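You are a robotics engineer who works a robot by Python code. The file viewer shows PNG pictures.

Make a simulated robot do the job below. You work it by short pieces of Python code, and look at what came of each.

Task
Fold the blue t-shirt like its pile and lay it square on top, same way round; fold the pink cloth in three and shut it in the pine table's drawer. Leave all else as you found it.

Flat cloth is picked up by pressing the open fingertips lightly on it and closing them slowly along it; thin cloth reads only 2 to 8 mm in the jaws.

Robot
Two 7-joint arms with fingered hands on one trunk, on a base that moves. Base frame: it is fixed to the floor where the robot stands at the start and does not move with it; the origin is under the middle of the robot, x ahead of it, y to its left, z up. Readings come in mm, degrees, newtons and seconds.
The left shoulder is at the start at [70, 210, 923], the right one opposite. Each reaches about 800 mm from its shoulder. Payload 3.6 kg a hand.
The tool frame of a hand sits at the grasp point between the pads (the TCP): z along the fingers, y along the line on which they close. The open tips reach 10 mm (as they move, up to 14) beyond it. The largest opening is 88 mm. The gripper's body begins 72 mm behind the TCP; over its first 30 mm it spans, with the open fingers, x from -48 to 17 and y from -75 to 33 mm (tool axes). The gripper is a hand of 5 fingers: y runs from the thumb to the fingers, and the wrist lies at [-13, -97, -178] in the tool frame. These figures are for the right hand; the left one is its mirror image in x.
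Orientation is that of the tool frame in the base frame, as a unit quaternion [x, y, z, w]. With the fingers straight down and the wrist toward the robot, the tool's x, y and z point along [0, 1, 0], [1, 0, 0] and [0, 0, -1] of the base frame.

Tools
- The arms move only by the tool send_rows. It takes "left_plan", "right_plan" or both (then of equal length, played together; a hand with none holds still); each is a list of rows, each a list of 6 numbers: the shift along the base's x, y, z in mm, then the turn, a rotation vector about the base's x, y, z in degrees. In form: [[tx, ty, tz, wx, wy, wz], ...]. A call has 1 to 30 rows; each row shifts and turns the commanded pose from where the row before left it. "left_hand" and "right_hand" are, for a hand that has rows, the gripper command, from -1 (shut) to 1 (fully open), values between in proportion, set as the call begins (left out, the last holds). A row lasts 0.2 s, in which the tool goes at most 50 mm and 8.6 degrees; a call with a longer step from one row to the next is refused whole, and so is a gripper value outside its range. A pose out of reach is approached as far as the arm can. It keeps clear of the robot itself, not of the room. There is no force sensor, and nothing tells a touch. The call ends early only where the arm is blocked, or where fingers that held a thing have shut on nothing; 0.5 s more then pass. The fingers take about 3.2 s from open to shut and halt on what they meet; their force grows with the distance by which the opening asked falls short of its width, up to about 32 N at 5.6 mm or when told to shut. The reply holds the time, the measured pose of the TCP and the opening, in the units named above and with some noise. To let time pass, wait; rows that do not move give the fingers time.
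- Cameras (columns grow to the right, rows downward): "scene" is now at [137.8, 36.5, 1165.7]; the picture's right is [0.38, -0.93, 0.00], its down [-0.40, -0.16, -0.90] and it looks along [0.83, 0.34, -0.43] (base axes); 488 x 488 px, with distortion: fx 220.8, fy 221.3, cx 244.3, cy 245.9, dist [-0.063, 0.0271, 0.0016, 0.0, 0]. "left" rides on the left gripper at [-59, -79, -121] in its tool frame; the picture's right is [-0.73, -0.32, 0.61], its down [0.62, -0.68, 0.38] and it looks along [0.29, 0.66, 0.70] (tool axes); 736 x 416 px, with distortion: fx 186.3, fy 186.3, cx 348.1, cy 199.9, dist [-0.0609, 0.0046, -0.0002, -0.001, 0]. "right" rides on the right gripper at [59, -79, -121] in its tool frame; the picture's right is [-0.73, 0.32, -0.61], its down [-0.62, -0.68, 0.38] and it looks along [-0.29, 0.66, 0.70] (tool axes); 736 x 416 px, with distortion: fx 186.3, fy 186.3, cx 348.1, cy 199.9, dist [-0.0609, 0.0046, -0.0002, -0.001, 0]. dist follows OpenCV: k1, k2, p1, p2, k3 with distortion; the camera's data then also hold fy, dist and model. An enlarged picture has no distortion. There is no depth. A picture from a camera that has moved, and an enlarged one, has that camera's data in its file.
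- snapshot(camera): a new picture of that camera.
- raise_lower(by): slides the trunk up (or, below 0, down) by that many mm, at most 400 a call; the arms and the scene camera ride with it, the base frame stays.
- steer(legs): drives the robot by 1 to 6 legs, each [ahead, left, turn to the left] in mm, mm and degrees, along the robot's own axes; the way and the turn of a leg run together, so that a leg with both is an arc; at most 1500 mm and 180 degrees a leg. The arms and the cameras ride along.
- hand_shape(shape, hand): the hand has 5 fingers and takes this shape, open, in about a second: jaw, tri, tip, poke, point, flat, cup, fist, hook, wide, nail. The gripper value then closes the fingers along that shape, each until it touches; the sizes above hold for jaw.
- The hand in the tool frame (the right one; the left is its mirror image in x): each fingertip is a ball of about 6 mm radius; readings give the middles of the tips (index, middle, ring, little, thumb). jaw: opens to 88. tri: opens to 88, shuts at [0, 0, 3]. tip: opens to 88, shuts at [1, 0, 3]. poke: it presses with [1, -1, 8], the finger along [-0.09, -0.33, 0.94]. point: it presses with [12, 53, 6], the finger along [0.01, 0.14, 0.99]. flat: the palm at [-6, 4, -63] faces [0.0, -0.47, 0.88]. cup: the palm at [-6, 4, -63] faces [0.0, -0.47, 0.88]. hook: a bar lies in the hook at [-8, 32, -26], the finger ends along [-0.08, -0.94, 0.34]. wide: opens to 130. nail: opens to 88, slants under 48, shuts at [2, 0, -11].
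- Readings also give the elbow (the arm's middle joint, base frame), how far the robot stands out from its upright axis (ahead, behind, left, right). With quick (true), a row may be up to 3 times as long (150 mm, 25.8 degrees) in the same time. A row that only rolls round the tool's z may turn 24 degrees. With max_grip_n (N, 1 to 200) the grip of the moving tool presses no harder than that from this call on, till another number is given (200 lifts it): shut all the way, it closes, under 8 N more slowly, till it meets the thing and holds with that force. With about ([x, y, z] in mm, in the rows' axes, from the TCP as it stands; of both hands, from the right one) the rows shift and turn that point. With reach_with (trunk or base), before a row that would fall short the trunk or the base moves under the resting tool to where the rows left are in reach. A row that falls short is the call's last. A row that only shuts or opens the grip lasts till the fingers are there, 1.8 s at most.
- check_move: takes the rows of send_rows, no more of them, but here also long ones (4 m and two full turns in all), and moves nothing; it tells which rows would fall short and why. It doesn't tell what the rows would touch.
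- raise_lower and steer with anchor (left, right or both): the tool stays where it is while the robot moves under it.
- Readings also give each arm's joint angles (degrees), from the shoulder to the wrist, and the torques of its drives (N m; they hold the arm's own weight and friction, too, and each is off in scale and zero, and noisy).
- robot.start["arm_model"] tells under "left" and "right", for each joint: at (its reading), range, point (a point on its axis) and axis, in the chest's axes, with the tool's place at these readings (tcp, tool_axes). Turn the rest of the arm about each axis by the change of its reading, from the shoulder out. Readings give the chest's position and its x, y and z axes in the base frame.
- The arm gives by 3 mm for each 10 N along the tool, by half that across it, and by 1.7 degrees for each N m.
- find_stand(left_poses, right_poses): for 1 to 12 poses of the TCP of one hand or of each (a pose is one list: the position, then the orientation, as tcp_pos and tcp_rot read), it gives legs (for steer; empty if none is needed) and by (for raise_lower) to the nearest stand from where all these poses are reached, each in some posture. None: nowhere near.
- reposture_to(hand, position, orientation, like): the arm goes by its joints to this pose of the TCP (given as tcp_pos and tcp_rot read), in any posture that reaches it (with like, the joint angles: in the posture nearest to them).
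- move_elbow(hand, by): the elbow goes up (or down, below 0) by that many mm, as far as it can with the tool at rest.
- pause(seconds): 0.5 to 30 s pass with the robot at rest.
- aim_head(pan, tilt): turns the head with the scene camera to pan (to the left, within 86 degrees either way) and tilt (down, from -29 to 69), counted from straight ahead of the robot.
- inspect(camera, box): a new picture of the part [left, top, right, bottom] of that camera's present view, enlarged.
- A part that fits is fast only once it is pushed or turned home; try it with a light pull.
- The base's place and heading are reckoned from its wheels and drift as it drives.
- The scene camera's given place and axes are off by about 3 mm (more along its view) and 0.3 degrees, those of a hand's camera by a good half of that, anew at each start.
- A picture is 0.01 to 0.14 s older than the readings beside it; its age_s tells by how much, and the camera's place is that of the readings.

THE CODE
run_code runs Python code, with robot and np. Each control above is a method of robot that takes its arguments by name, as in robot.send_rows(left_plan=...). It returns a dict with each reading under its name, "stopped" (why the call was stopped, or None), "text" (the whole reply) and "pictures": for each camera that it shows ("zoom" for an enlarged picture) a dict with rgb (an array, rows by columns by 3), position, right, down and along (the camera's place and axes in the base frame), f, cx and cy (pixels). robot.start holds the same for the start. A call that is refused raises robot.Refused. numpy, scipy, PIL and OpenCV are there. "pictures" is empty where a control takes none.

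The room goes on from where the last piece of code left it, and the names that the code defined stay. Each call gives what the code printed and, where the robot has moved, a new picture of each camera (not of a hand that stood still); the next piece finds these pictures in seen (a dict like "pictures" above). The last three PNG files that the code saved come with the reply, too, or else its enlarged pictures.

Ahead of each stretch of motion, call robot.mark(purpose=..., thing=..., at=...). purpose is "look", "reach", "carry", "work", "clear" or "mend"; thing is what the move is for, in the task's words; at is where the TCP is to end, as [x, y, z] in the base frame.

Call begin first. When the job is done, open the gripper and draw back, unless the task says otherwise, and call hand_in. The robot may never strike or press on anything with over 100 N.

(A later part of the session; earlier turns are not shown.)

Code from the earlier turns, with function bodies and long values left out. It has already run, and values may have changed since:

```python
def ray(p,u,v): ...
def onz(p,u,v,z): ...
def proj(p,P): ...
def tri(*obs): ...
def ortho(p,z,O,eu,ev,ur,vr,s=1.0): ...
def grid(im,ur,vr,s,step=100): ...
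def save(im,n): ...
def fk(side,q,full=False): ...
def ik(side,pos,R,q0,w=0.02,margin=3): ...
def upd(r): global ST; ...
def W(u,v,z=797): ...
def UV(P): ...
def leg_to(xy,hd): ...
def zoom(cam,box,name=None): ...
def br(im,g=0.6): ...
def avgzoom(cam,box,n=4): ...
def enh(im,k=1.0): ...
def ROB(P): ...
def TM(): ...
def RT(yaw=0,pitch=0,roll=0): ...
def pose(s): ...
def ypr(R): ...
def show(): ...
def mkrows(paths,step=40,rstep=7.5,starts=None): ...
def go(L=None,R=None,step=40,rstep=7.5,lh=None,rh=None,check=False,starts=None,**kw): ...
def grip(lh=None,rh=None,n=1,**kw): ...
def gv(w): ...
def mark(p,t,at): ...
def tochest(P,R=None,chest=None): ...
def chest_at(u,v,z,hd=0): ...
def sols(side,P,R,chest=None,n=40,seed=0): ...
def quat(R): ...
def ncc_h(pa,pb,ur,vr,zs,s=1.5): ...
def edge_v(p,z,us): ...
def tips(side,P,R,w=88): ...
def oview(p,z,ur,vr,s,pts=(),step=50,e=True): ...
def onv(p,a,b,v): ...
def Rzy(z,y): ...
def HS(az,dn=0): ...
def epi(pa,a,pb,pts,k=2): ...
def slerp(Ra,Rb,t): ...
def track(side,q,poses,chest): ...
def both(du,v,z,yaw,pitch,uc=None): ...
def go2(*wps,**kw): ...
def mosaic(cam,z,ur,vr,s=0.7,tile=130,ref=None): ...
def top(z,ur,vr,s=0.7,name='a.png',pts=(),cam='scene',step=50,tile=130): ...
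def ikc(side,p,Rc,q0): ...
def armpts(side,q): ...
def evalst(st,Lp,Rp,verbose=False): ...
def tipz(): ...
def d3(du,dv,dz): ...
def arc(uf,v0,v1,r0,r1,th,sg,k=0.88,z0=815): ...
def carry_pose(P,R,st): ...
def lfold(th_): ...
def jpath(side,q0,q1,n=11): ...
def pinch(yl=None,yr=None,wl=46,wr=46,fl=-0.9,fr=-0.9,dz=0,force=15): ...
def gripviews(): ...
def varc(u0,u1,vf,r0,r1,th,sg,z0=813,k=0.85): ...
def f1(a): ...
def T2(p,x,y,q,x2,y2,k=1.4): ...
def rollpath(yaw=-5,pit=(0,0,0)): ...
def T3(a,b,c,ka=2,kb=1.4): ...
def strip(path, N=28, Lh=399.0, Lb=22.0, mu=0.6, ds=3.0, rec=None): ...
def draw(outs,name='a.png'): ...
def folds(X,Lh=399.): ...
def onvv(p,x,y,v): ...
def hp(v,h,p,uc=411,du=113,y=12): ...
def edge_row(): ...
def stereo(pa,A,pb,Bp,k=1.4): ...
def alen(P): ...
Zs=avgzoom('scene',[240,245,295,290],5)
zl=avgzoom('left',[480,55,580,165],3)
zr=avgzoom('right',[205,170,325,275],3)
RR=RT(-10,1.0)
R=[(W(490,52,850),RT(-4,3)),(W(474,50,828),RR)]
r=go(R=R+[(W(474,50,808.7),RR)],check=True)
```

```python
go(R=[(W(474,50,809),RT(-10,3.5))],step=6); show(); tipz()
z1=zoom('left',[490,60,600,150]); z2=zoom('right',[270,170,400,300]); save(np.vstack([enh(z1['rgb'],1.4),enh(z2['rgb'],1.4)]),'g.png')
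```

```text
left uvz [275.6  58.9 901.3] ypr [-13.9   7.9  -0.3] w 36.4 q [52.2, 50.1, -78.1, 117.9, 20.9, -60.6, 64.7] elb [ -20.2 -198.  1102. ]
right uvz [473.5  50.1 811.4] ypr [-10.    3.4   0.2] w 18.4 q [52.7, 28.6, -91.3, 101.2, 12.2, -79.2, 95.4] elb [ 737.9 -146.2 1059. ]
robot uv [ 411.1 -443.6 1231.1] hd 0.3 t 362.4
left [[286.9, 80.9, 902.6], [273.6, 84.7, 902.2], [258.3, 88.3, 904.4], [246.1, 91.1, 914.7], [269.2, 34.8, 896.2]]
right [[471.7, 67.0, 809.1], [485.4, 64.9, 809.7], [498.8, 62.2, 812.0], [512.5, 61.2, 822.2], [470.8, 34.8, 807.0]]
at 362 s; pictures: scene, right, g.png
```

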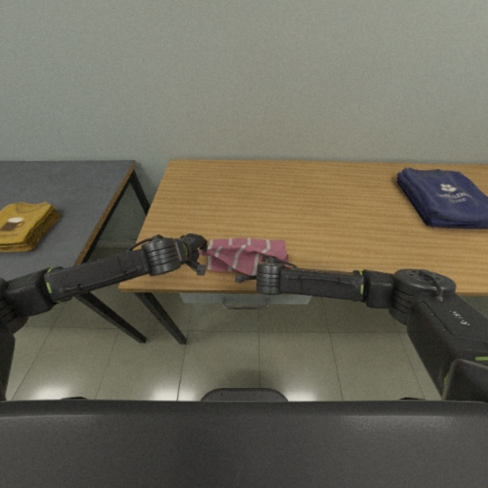

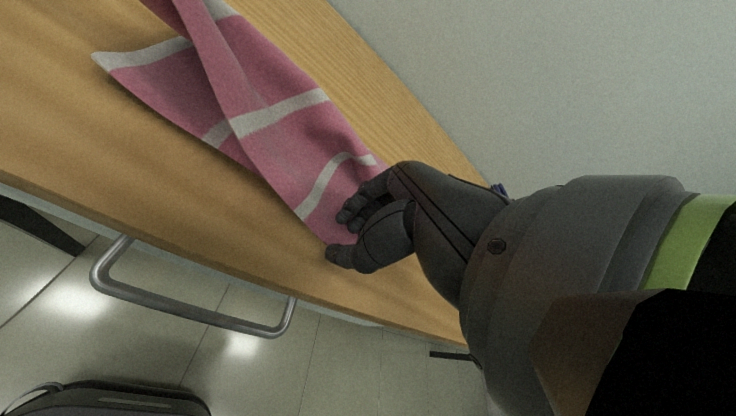

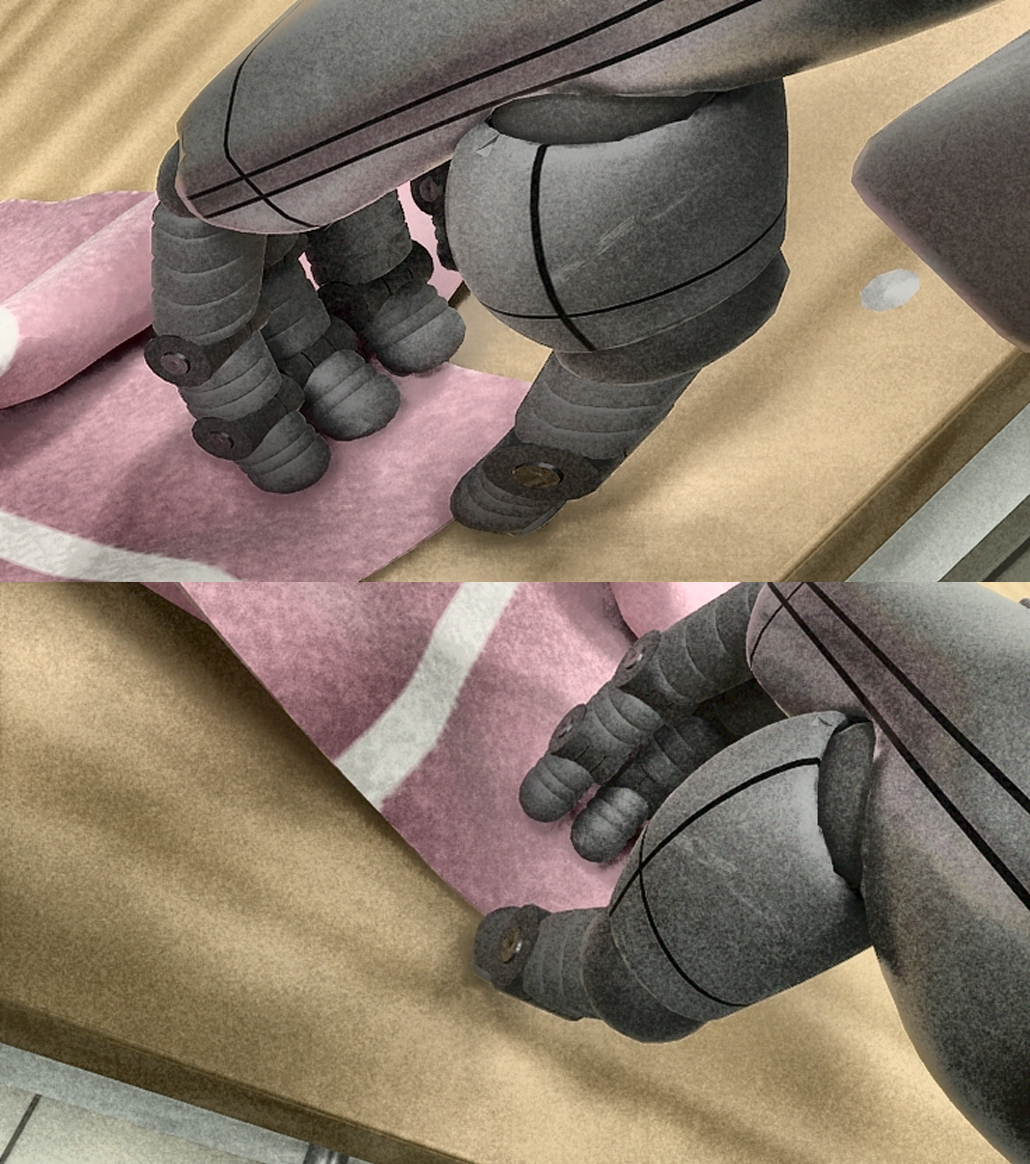

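```python
r=pinch(-14,-10,36,20,0.9,0.9,force=15)
z1=zoom('left',[490,60,600,150]); z2=zoom('right',[270,170,400,300]); save(np.vstack([enh(z1['rgb'],1.4),enh(z2['rgb'],1.4)]),'a.png')
go(L=[(W(286,85,901),RT(-13,9))],R=[(W(484,68,838),RT(-8,5))],step=9); show()
z1=zoom('left',[470,20,610,150]); z2=zoom('right',[270,170,400,300]); save(np.vstack([enh(z1['rgb'],1.4),enh(z2['rgb'],1.4)]),'b.png')
z1=zoom('left',[310,180,400,280]); save(enh(z1['rgb'],1.4),'c.png')
```

```text
left uvz [279.   74.8 901.3] ypr [-13.9   7.9  -0.3] w 0.0 q [53.2, 48.1, -77.7, 114.5, 22.4, -59.7, 63.1] elb [ -12.6 -189.1 1101. ]
right uvz [475.6  58.7 810.6] ypr [-9.9  3.5  0.2] w 0.0 q [52.9, 28.4, -90.8, 99.6, 12.6, -77.9, 94.6] elb [ 737.3 -144.9 1060. ]
robot uv [ 411.1 -443.6 1231. ] hd 0.3 t 364.7
[[-5.5, -0.2, 3.2], [10.2, 2.3, 6.2], [23.2, -1.7, 0.6], [36.1, -0.5, -10.0], [-0.6, -6.7, 3.6]] [[5.0, 1.1, 3.3], [-9.0, -0.1, 3.2], [-23.0, -0.8, -0.2], [-36.0, 0.0, -9.6], [-1.1, 1.0, 1.3]]
left uvz [286.3  85.6 900.8] ypr [-13.    8.8   0.2] w 0.0 q [53.3, 45.7, -77.4, 112.4, 20.9, -60.8, 63.7] elb [  -3.5 -181.8 1096. ]
right uvz [484.4  67.7 836.4] ypr [-7.9  4.9 -0. ] w 0.0 q [55.0, 31.1, -89.7, 103.3, 13.7, -78.3, 91.6] elb [ 749.8 -143.1 1072. ]
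robot uv [ 411.1 -443.6 1231. ] hd 0.3 t 366.7
at 368 s; pictures: scene, right, left, a.png, b.png, c.png
```

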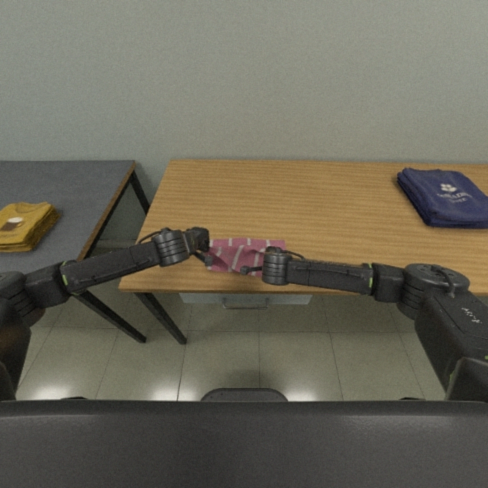

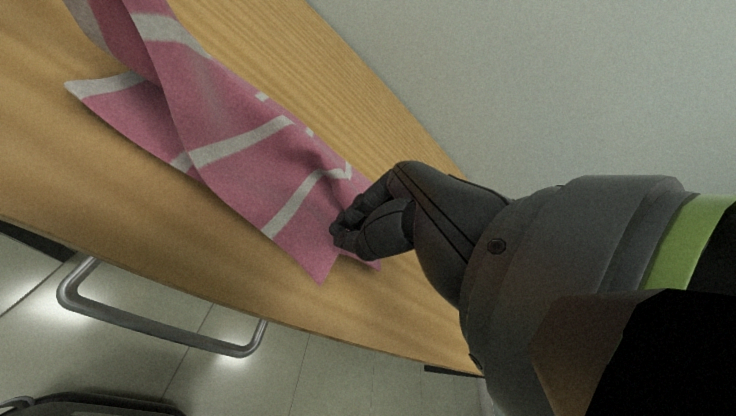

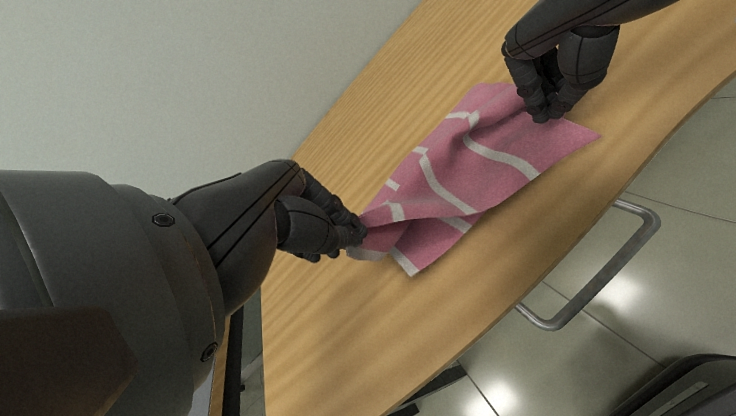

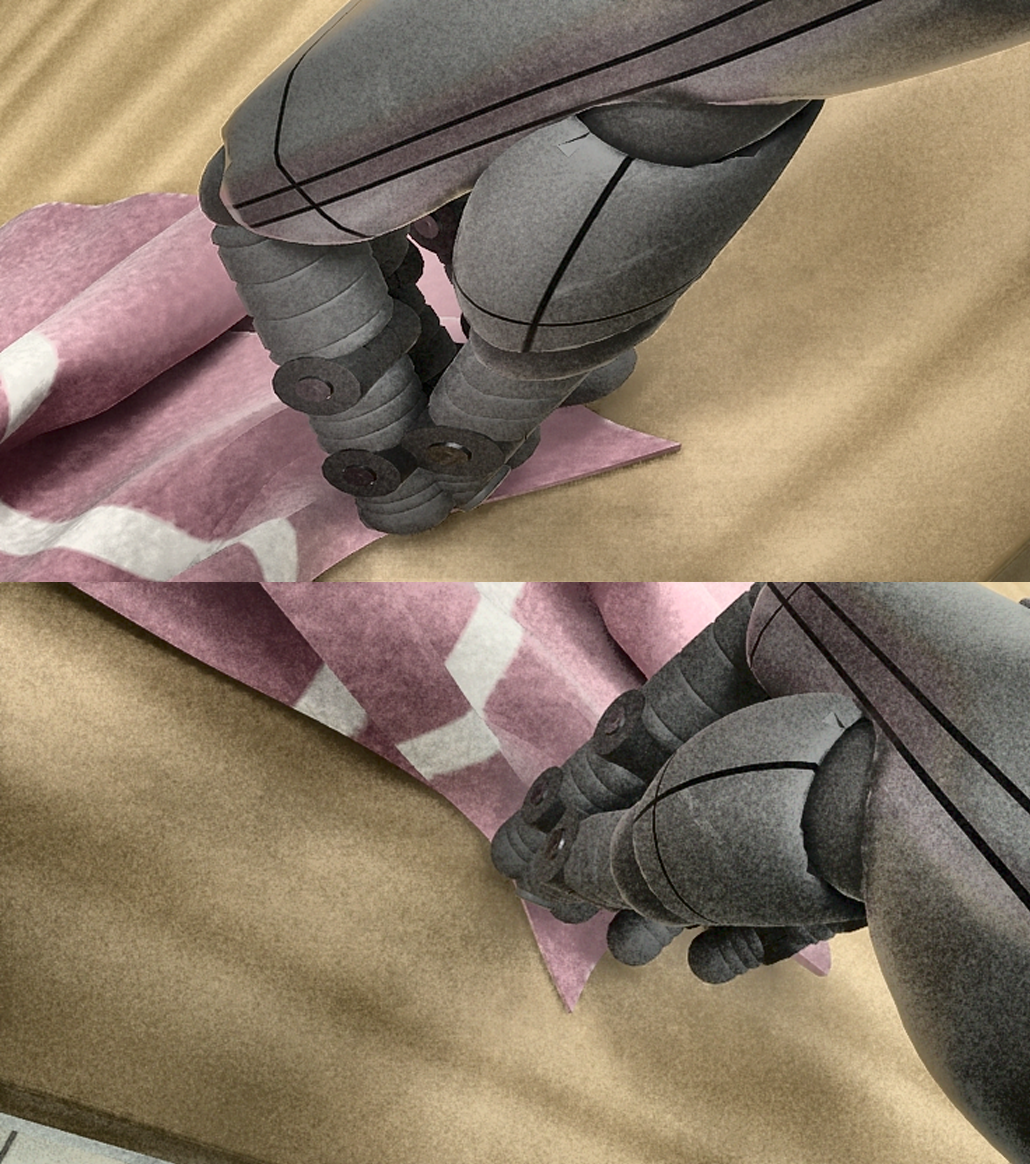

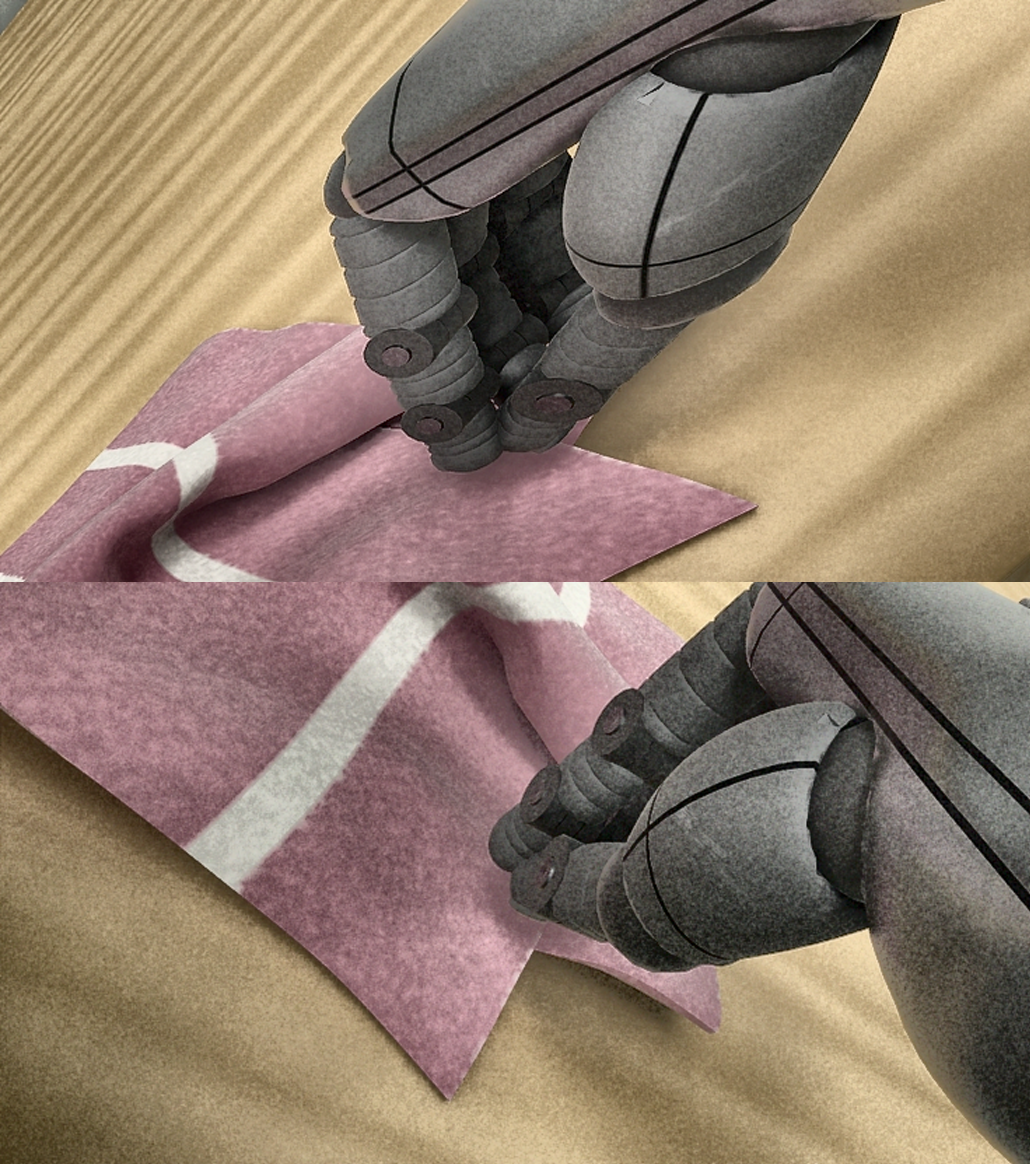

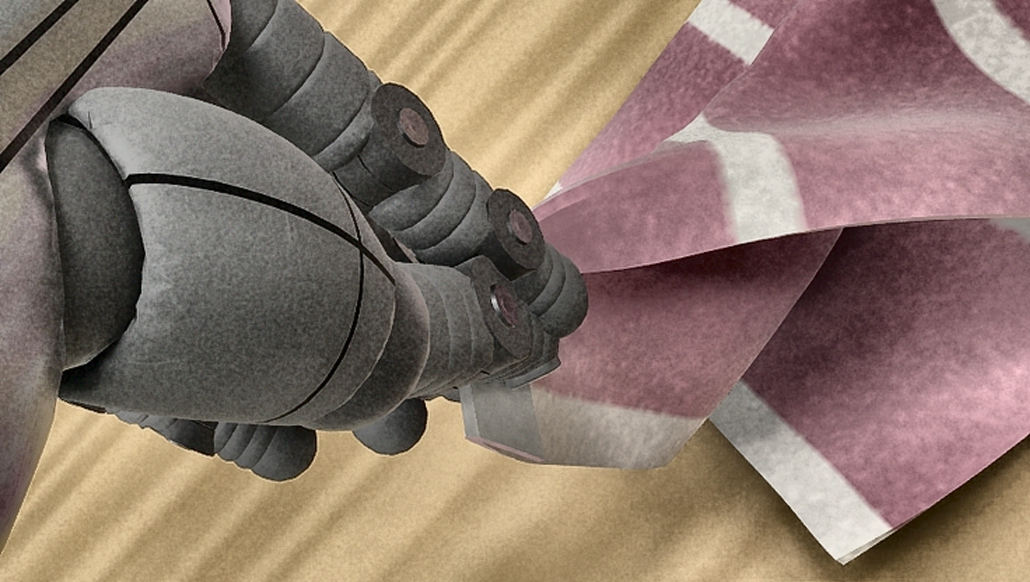

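```python
zl=avgzoom('left',[500,100,620,200],3); zr=avgzoom('right',[240,190,400,300],3)
save(enh(zl['rgb'],1.4),'b.png'); save(enh(zr['rgb'],1.4),'c.png')
top(804,(400,580),(0,130),0.2,'a.png',cam='right',step=20,tile=220)
```

```text
at 368 s; pictures: b.png, c.png, a.png
```

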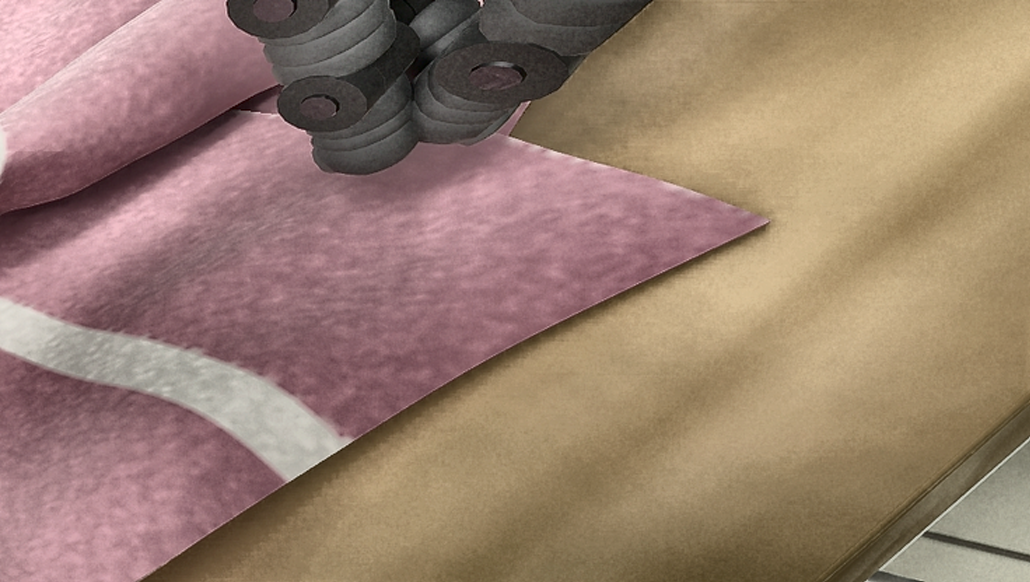

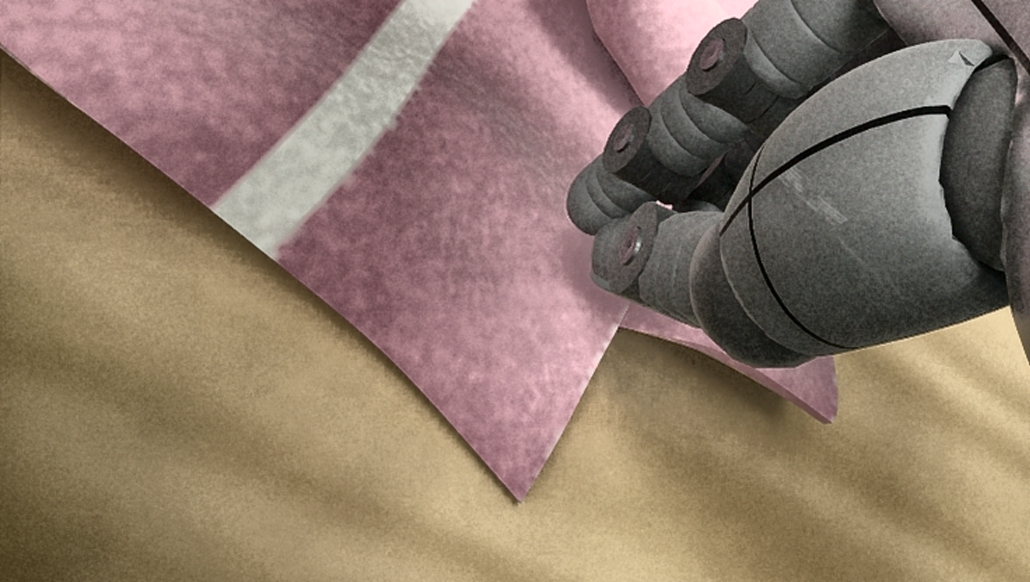

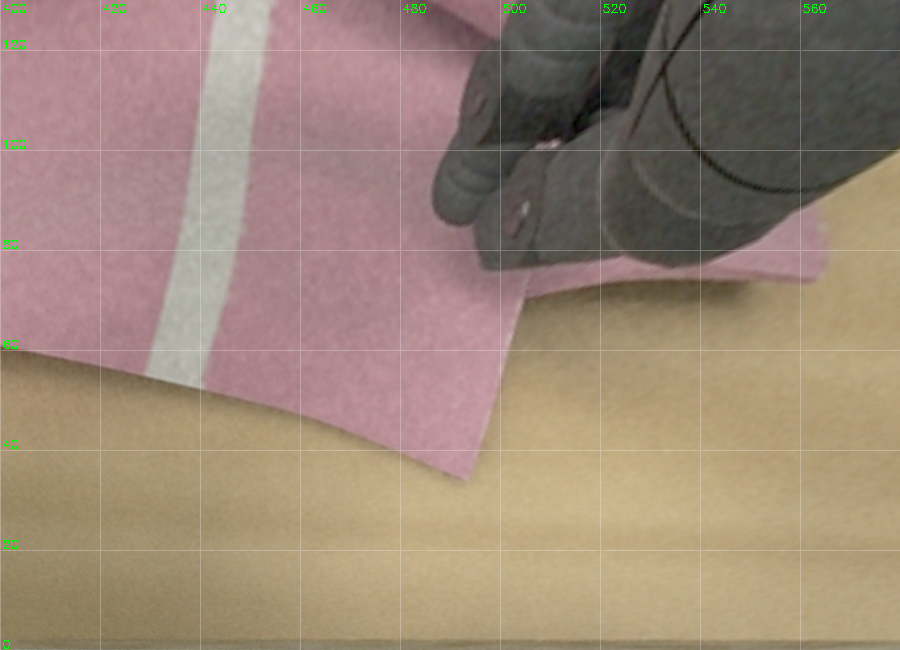

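```python
RR=RT(-13,1.1)
go(R=[(W(476,52,828),RR),(W(475,50,818),RR),(W(475,50,808.5),RR)],step=[4.5,5,5],rh=gv(30)); show(); tipz()
z1=zoom('left',[500,60,620,160]); z2=zoom('right',[270,170,400,300]); save(np.vstack([enh(z1['rgb'],1.4),enh(z2['rgb'],1.4)]),'g.png')
```

```text
left uvz [286.4  85.4 901.2] ypr [-13.    8.9   0.3] w 0.0 q [53.3, 45.7, -77.4, 112.4, 20.9, -60.8, 63.7] elb [  -3.5 -181.8 1096. ]
right uvz [474.3  50.8 811. ] ypr [-13.1   1.7  -0. ] w 30.9 q [61.7, 26.7, -101.6, 99.9, 19.9, -78.7, 104.5] elb [ 729.4 -120.6 1090. ]
robot uv [ 411.1 -443.6 1231.2] hd 0.3 t 370.1
left [[292.2, 84.4, 898.7], [275.3, 90.0, 897.8], [263.4, 89.1, 900.5], [250.8, 91.5, 911.2], [285.3, 85.1, 897.9]]
right [[474.2, 72.7, 808.5], [487.4, 69.4, 808.4], [501.3, 67.8, 812.3], [515.2, 64.9, 821.9], [469.2, 29.4, 807.7]]
at 370 s; pictures: scene, right, g.png
```

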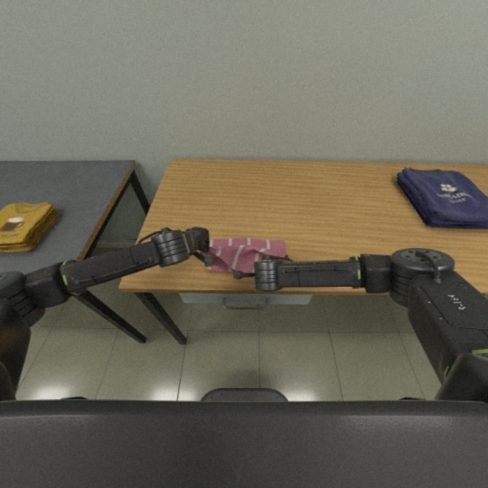

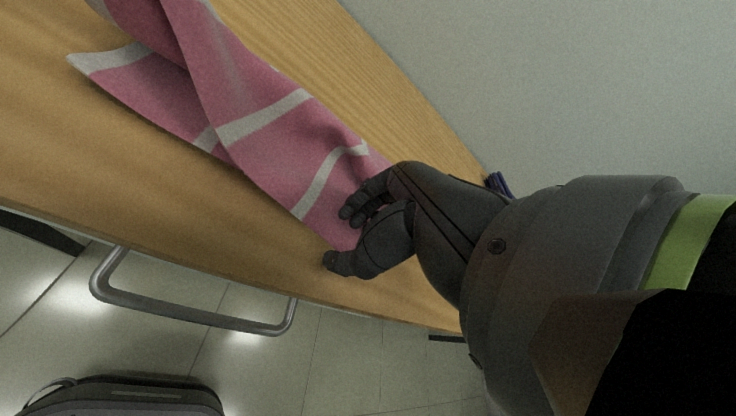

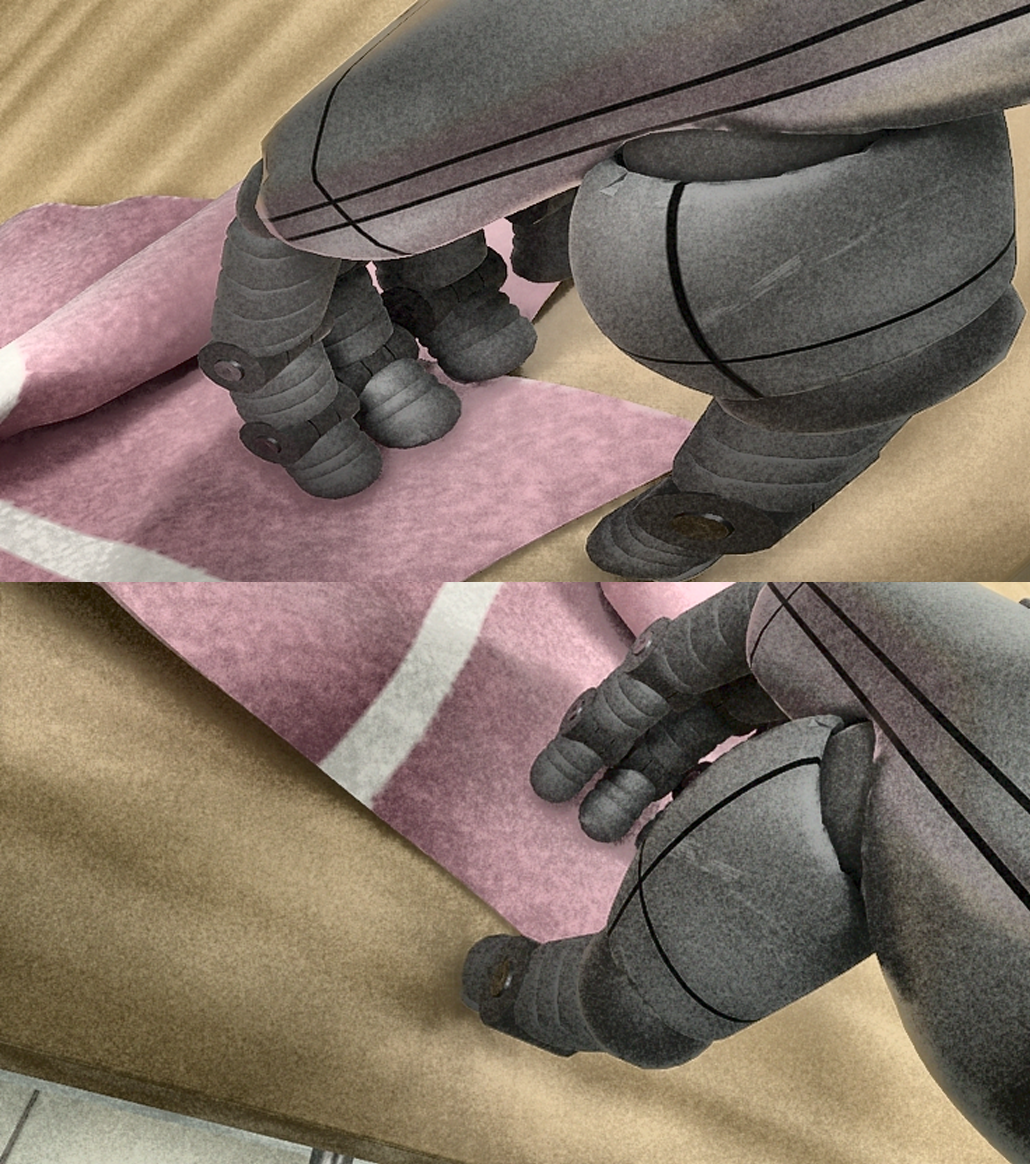

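```python
RR=RT(-10,1.0)
go(R=[(W(475,51,815),RR),(W(476,54.5,815),RR),(W(476,54.5,808.3),RR)],step=7); show(); tipz()
r=pinch(None,-10,0,31,0,0.9,force=15)
z1=zoom('left',[500,60,620,160]); z2=zoom('right',[270,170,400,300]); save(np.vstack([enh(z1['rgb'],1.4),enh(z2['rgb'],1.4)]),'g.png')
```

```text
left uvz [286.1  84.8 901.4] ypr [-13.    8.9   0.3] w 0.0 q [53.3, 45.6, -77.5, 112.3, 20.9, -60.7, 63.7] elb [  -2.5 -182.1 1096. ]
right uvz [476.2  54.6 810.8] ypr [-10.1   1.2  -0.2] w 30.9 q [62.2, 27.5, -101.6, 99.4, 20.5, -75.6, 101.4] elb [ 733.5 -121.  1093. ]
robot uv [ 411.1 -443.7 1231.3] hd 0.3 t 371.0
left [[291.9, 83.7, 898.9], [275.0, 89.3, 898.0], [263.1, 88.4, 900.7], [250.5, 90.8, 911.4], [285.1, 84.4, 898.1]]
right [[474.6, 74.6, 807.9], [489.5, 72.3, 808.0], [502.2, 73.0, 812.0], [516.2, 70.9, 821.6], [472.2, 32.9, 807.7]]
left uvz [286.3  84.8 901.4] ypr [-13.    8.9   0.3] w 0.0 q [53.3, 45.6, -77.4, 112.2, 20.9, -60.7, 63.7] elb [  -2.5 -182.1 1096. ]
right uvz [478.6  68.7 811.4] ypr [-10.1   1.   -0.2] w 0.0 q [62.7, 27.2, -100.8, 96.7, 21.8, -73.6, 99.4] elb [ 731.9 -119.4 1095. ]
robot uv [ 411.1 -443.7 1231.1] hd 0.3 t 373.2
[[-5.9, -0.1, 2.5], [11.8, 1.4, 3.7], [23.2, -1.7, 0.6], [36.1, -0.5, -10.0], [0.9, -1.1, 3.2]] [[6.0, 2.2, 3.0], [-9.4, 1.6, 3.0], [-23.4, -2.0, 0.1], [-35.4, 0.5, -9.8], [0.6, -9.3, 3.6]]
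at 374 s; pictures: scene, right, g.png
```

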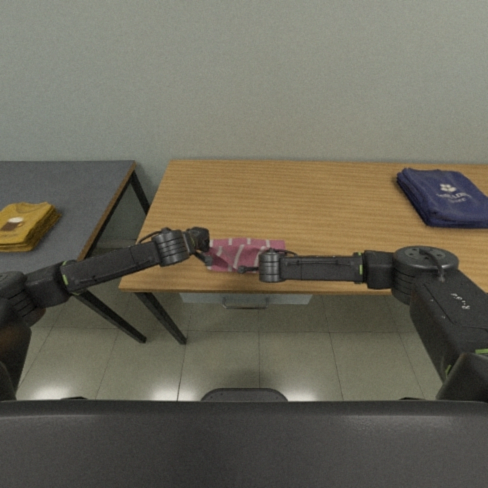

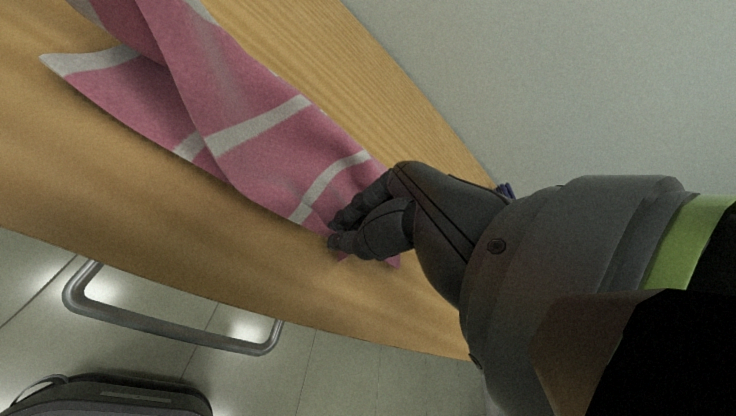

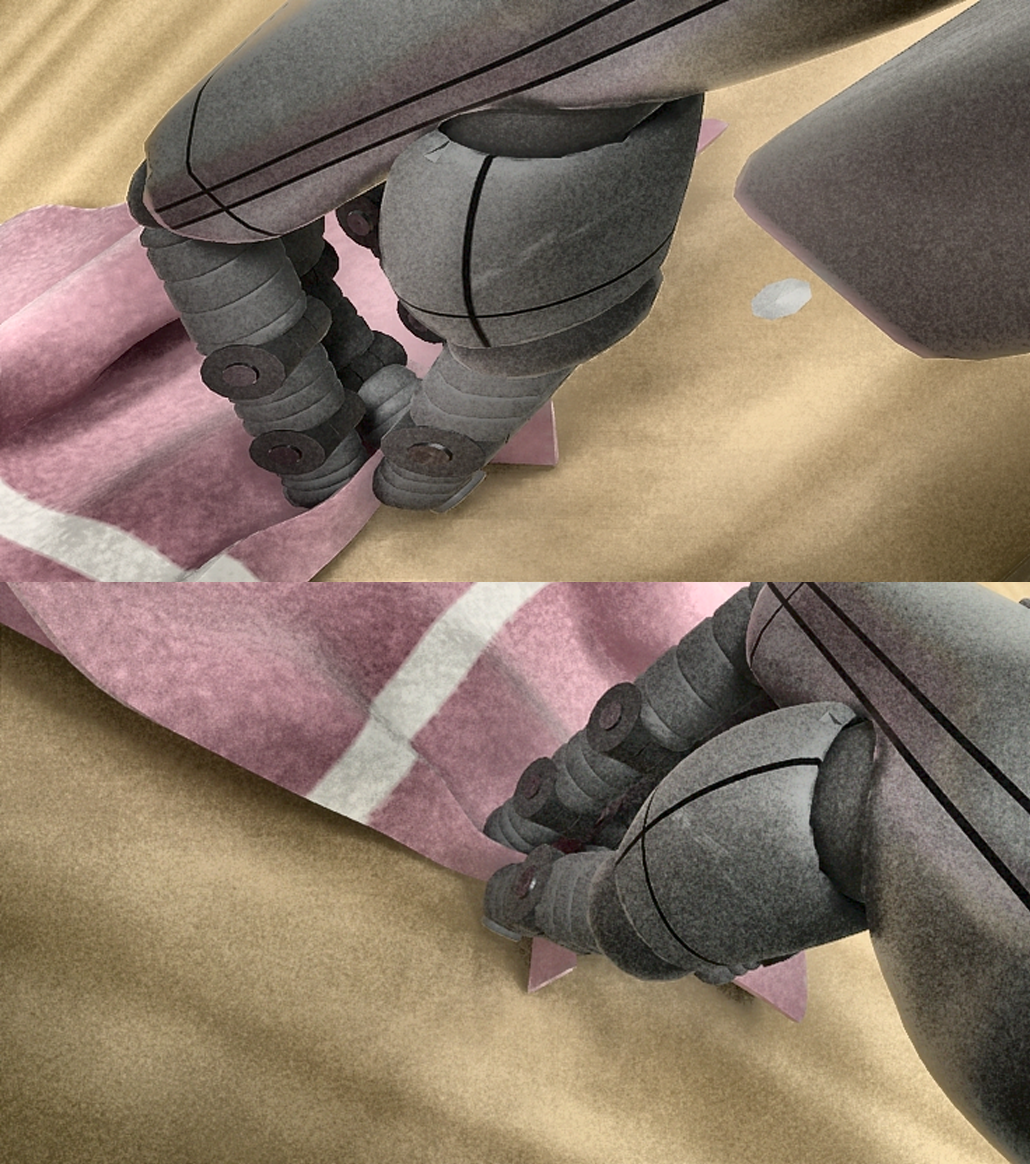

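```python
mark('mend','pink cloth',W(524,96,825))
go(L=[(W(291,92,902),RT(-12,9))],R=[(W(484,76,838),RT(-8,4))],step=8); show()
z1=zoom('left',[470,20,610,170]); z2=zoom('right',[270,170,420,300]); save(np.vstack([enh(z1['rgb'],1.4),enh(z2['rgb'],1.4)]),'b.png')
top(808,(200,620),(-20,320),0.45,'a.png')
```

```text
left uvz [291.2  92.7 901.8] ypr [-12.    9.2  -0.1] w 0.0 q [53.5, 44.3, -77.0, 111.0, 20.8, -61.2, 64.2] elb [   2.4 -177.6 1094. ]
right uvz [484.3  75.5 832.7] ypr [-8.   3.4  0.2] w 0.0 q [65.4, 29.7, -101.7, 100.8, 20.8, -73.5, 99.2] elb [ 744.3 -117.6 1109. ]
robot uv [ 411.1 -443.6 1230.6] hd 0.3 t 375.1
at 375 s; pictures: scene, right, left, b.png, a.png
```

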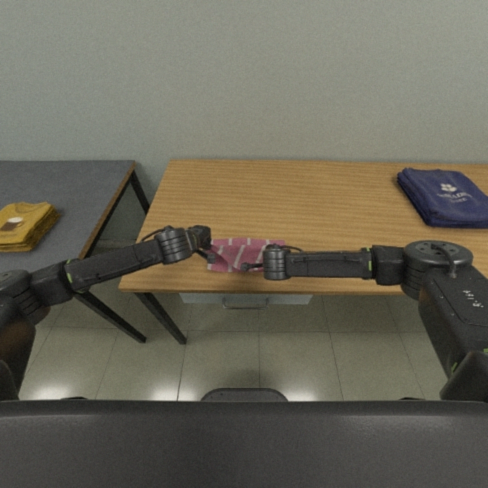

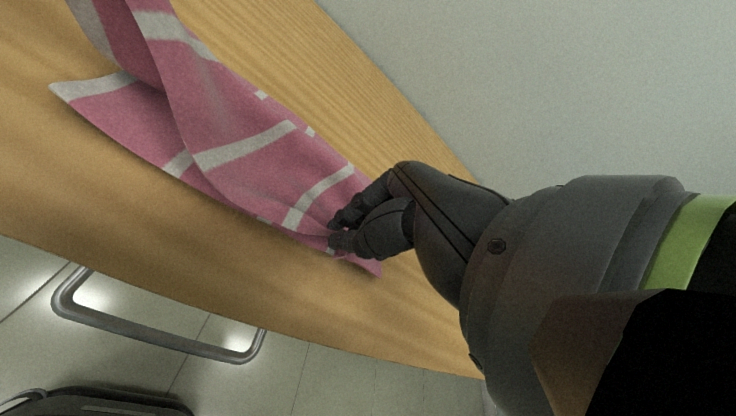

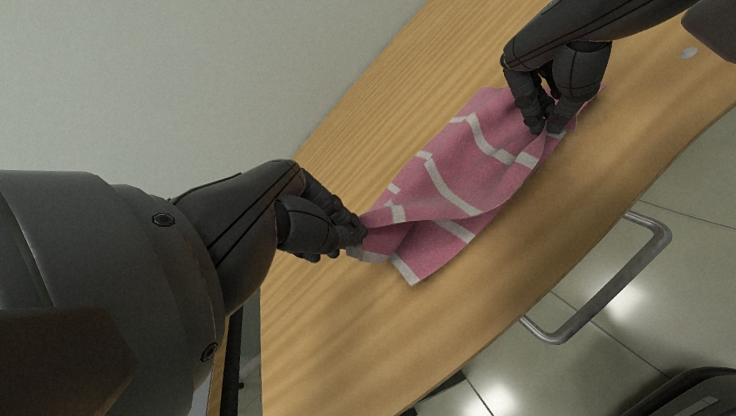

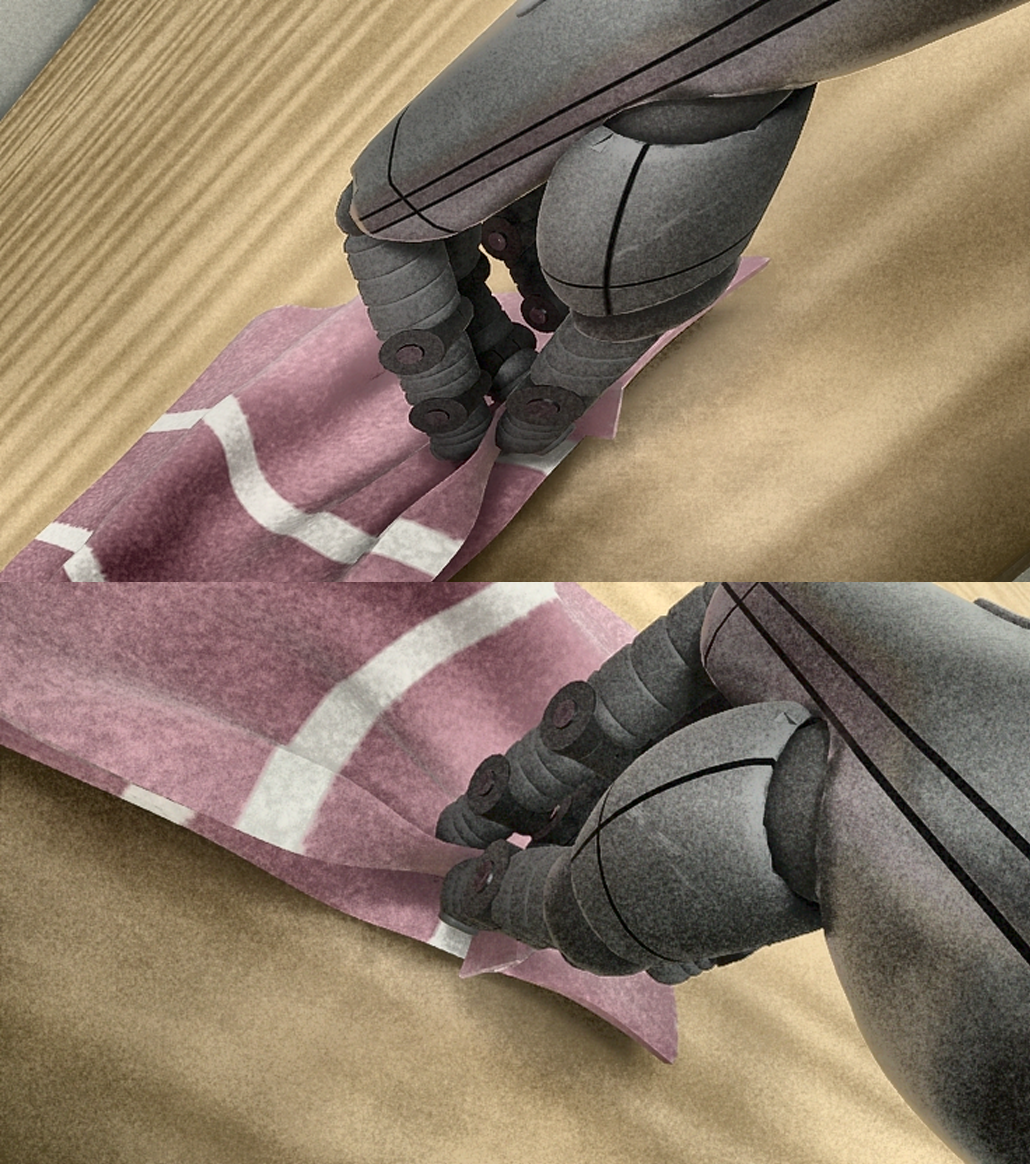

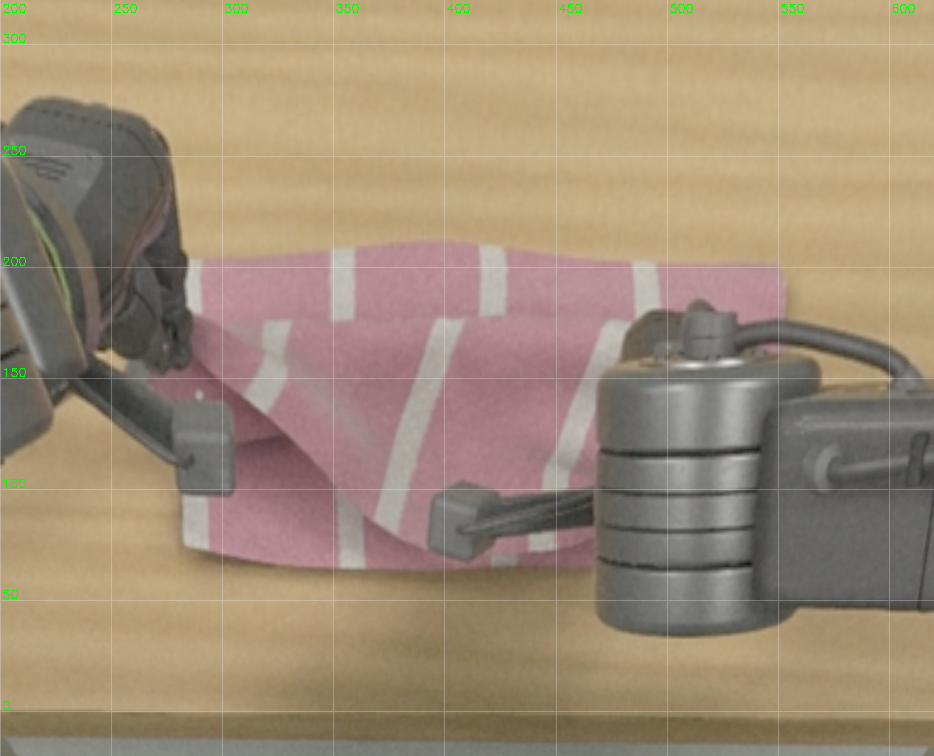

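```python
def hq(v,h,p,uc=419,du=111.5): return (W(uc-du,v,801+h),RT(-12,p)),(W(uc+du,v,801+h),RT(1,p))
w=[((W(300,118,945),RT(-12,12)),(W(510,112,920),RT(-3,11))),hq(160,188,16)]
r=go2(*w,hq(198,147,13),hq(203,129,13),hq(168,103,14),hq(134,62,13),hq(110,30,10),hq(96,22,8),check=True)
if 'short' not in r['text']:
    go2(*w,step=[13,13]); show()
    top(808,(200,620),(-20,320),0.45,'a.png')
```

```text
15 rows: every row is in reach
left fingertips at the last pose, as now bent (base frame): [[827.0, 435.0, 820.0], [826.0, 452.0, 819.0], [822.0, 463.0, 823.0], [819.0, 476.0, 833.0], [825.0, 442.0, 820.0]]
right fingertips at the last pose, as now bent (base frame): [[905.0, 240.0, 820.0], [909.0, 224.0, 820.0], [911.0, 210.0, 823.0], [916.0, 198.0, 833.0], [899.0, 231.0, 819.0]]
left uvz [307.6 160.3 988.9] ypr [-12.3  15.8   0.2] w 0.0 q [63.3, 39.4, -73.3, 104.8, 26.5, -61.7, 59.1] elb [  22.9 -142.6 1124. ]
right uvz [530.6 160.  989. ] ypr [ 0.7 16.1  0. ] w 0.0 q [81.3, 41.2, -96.8, 106.7, 26.1, -64.9, 83.7] elb [ 797.3 -124.6 1190. ]
robot uv [ 411.1 -443.6 1231. ] hd 0.3 t 378.7
at 379 s; pictures: scene, right, left, a.png
```

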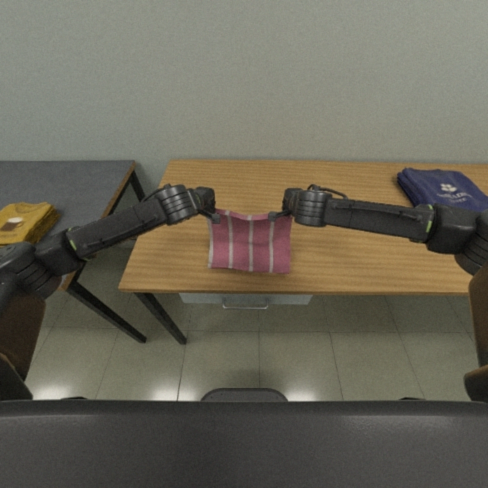

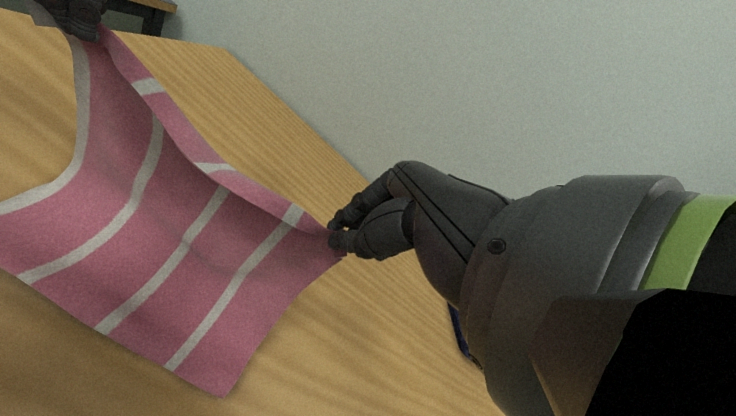

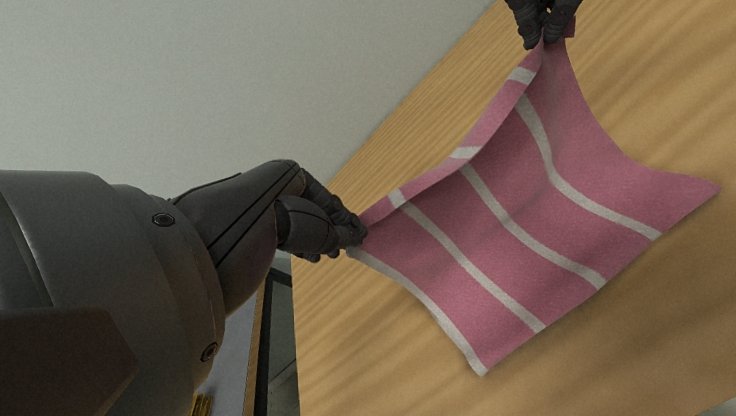

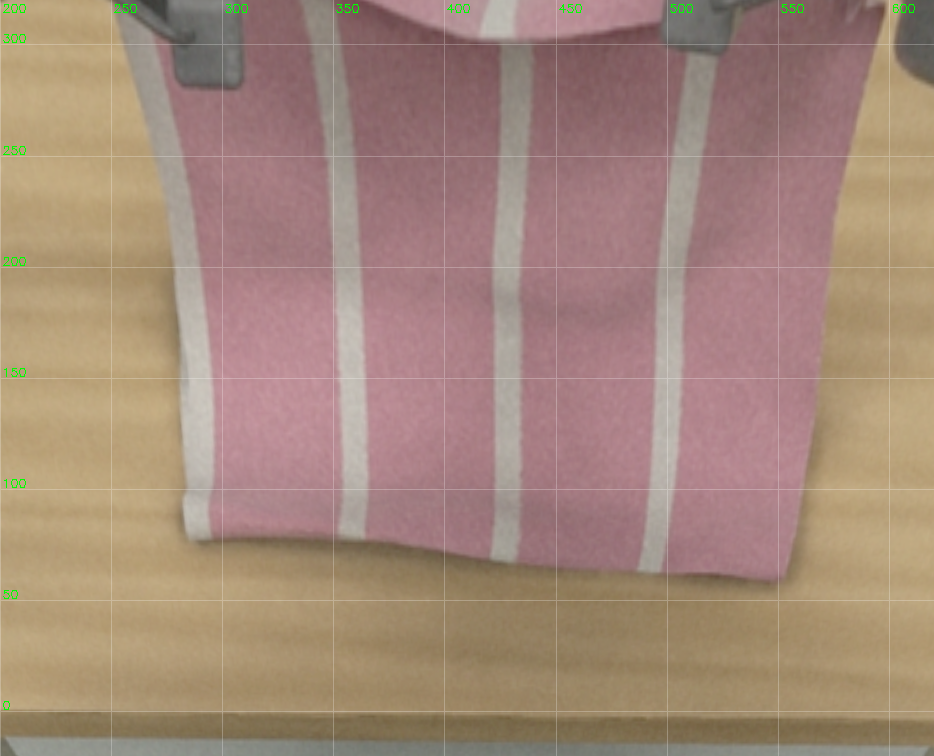

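```python
zl=avgzoom('left',[335,20,725,385],2); zr=avgzoom('right',[0,15,365,405],2)
save(enh(zl['rgb'],1.4),'b.png'); save(enh(zr['rgb'],1.4),'c.png')
Zs=avgzoom('scene',[195,185,305,295],4); save(enh(Zs['rgb'],2),'a.png')
```

```text
at 379 s; pictures: b.png, c.png, a.png
```

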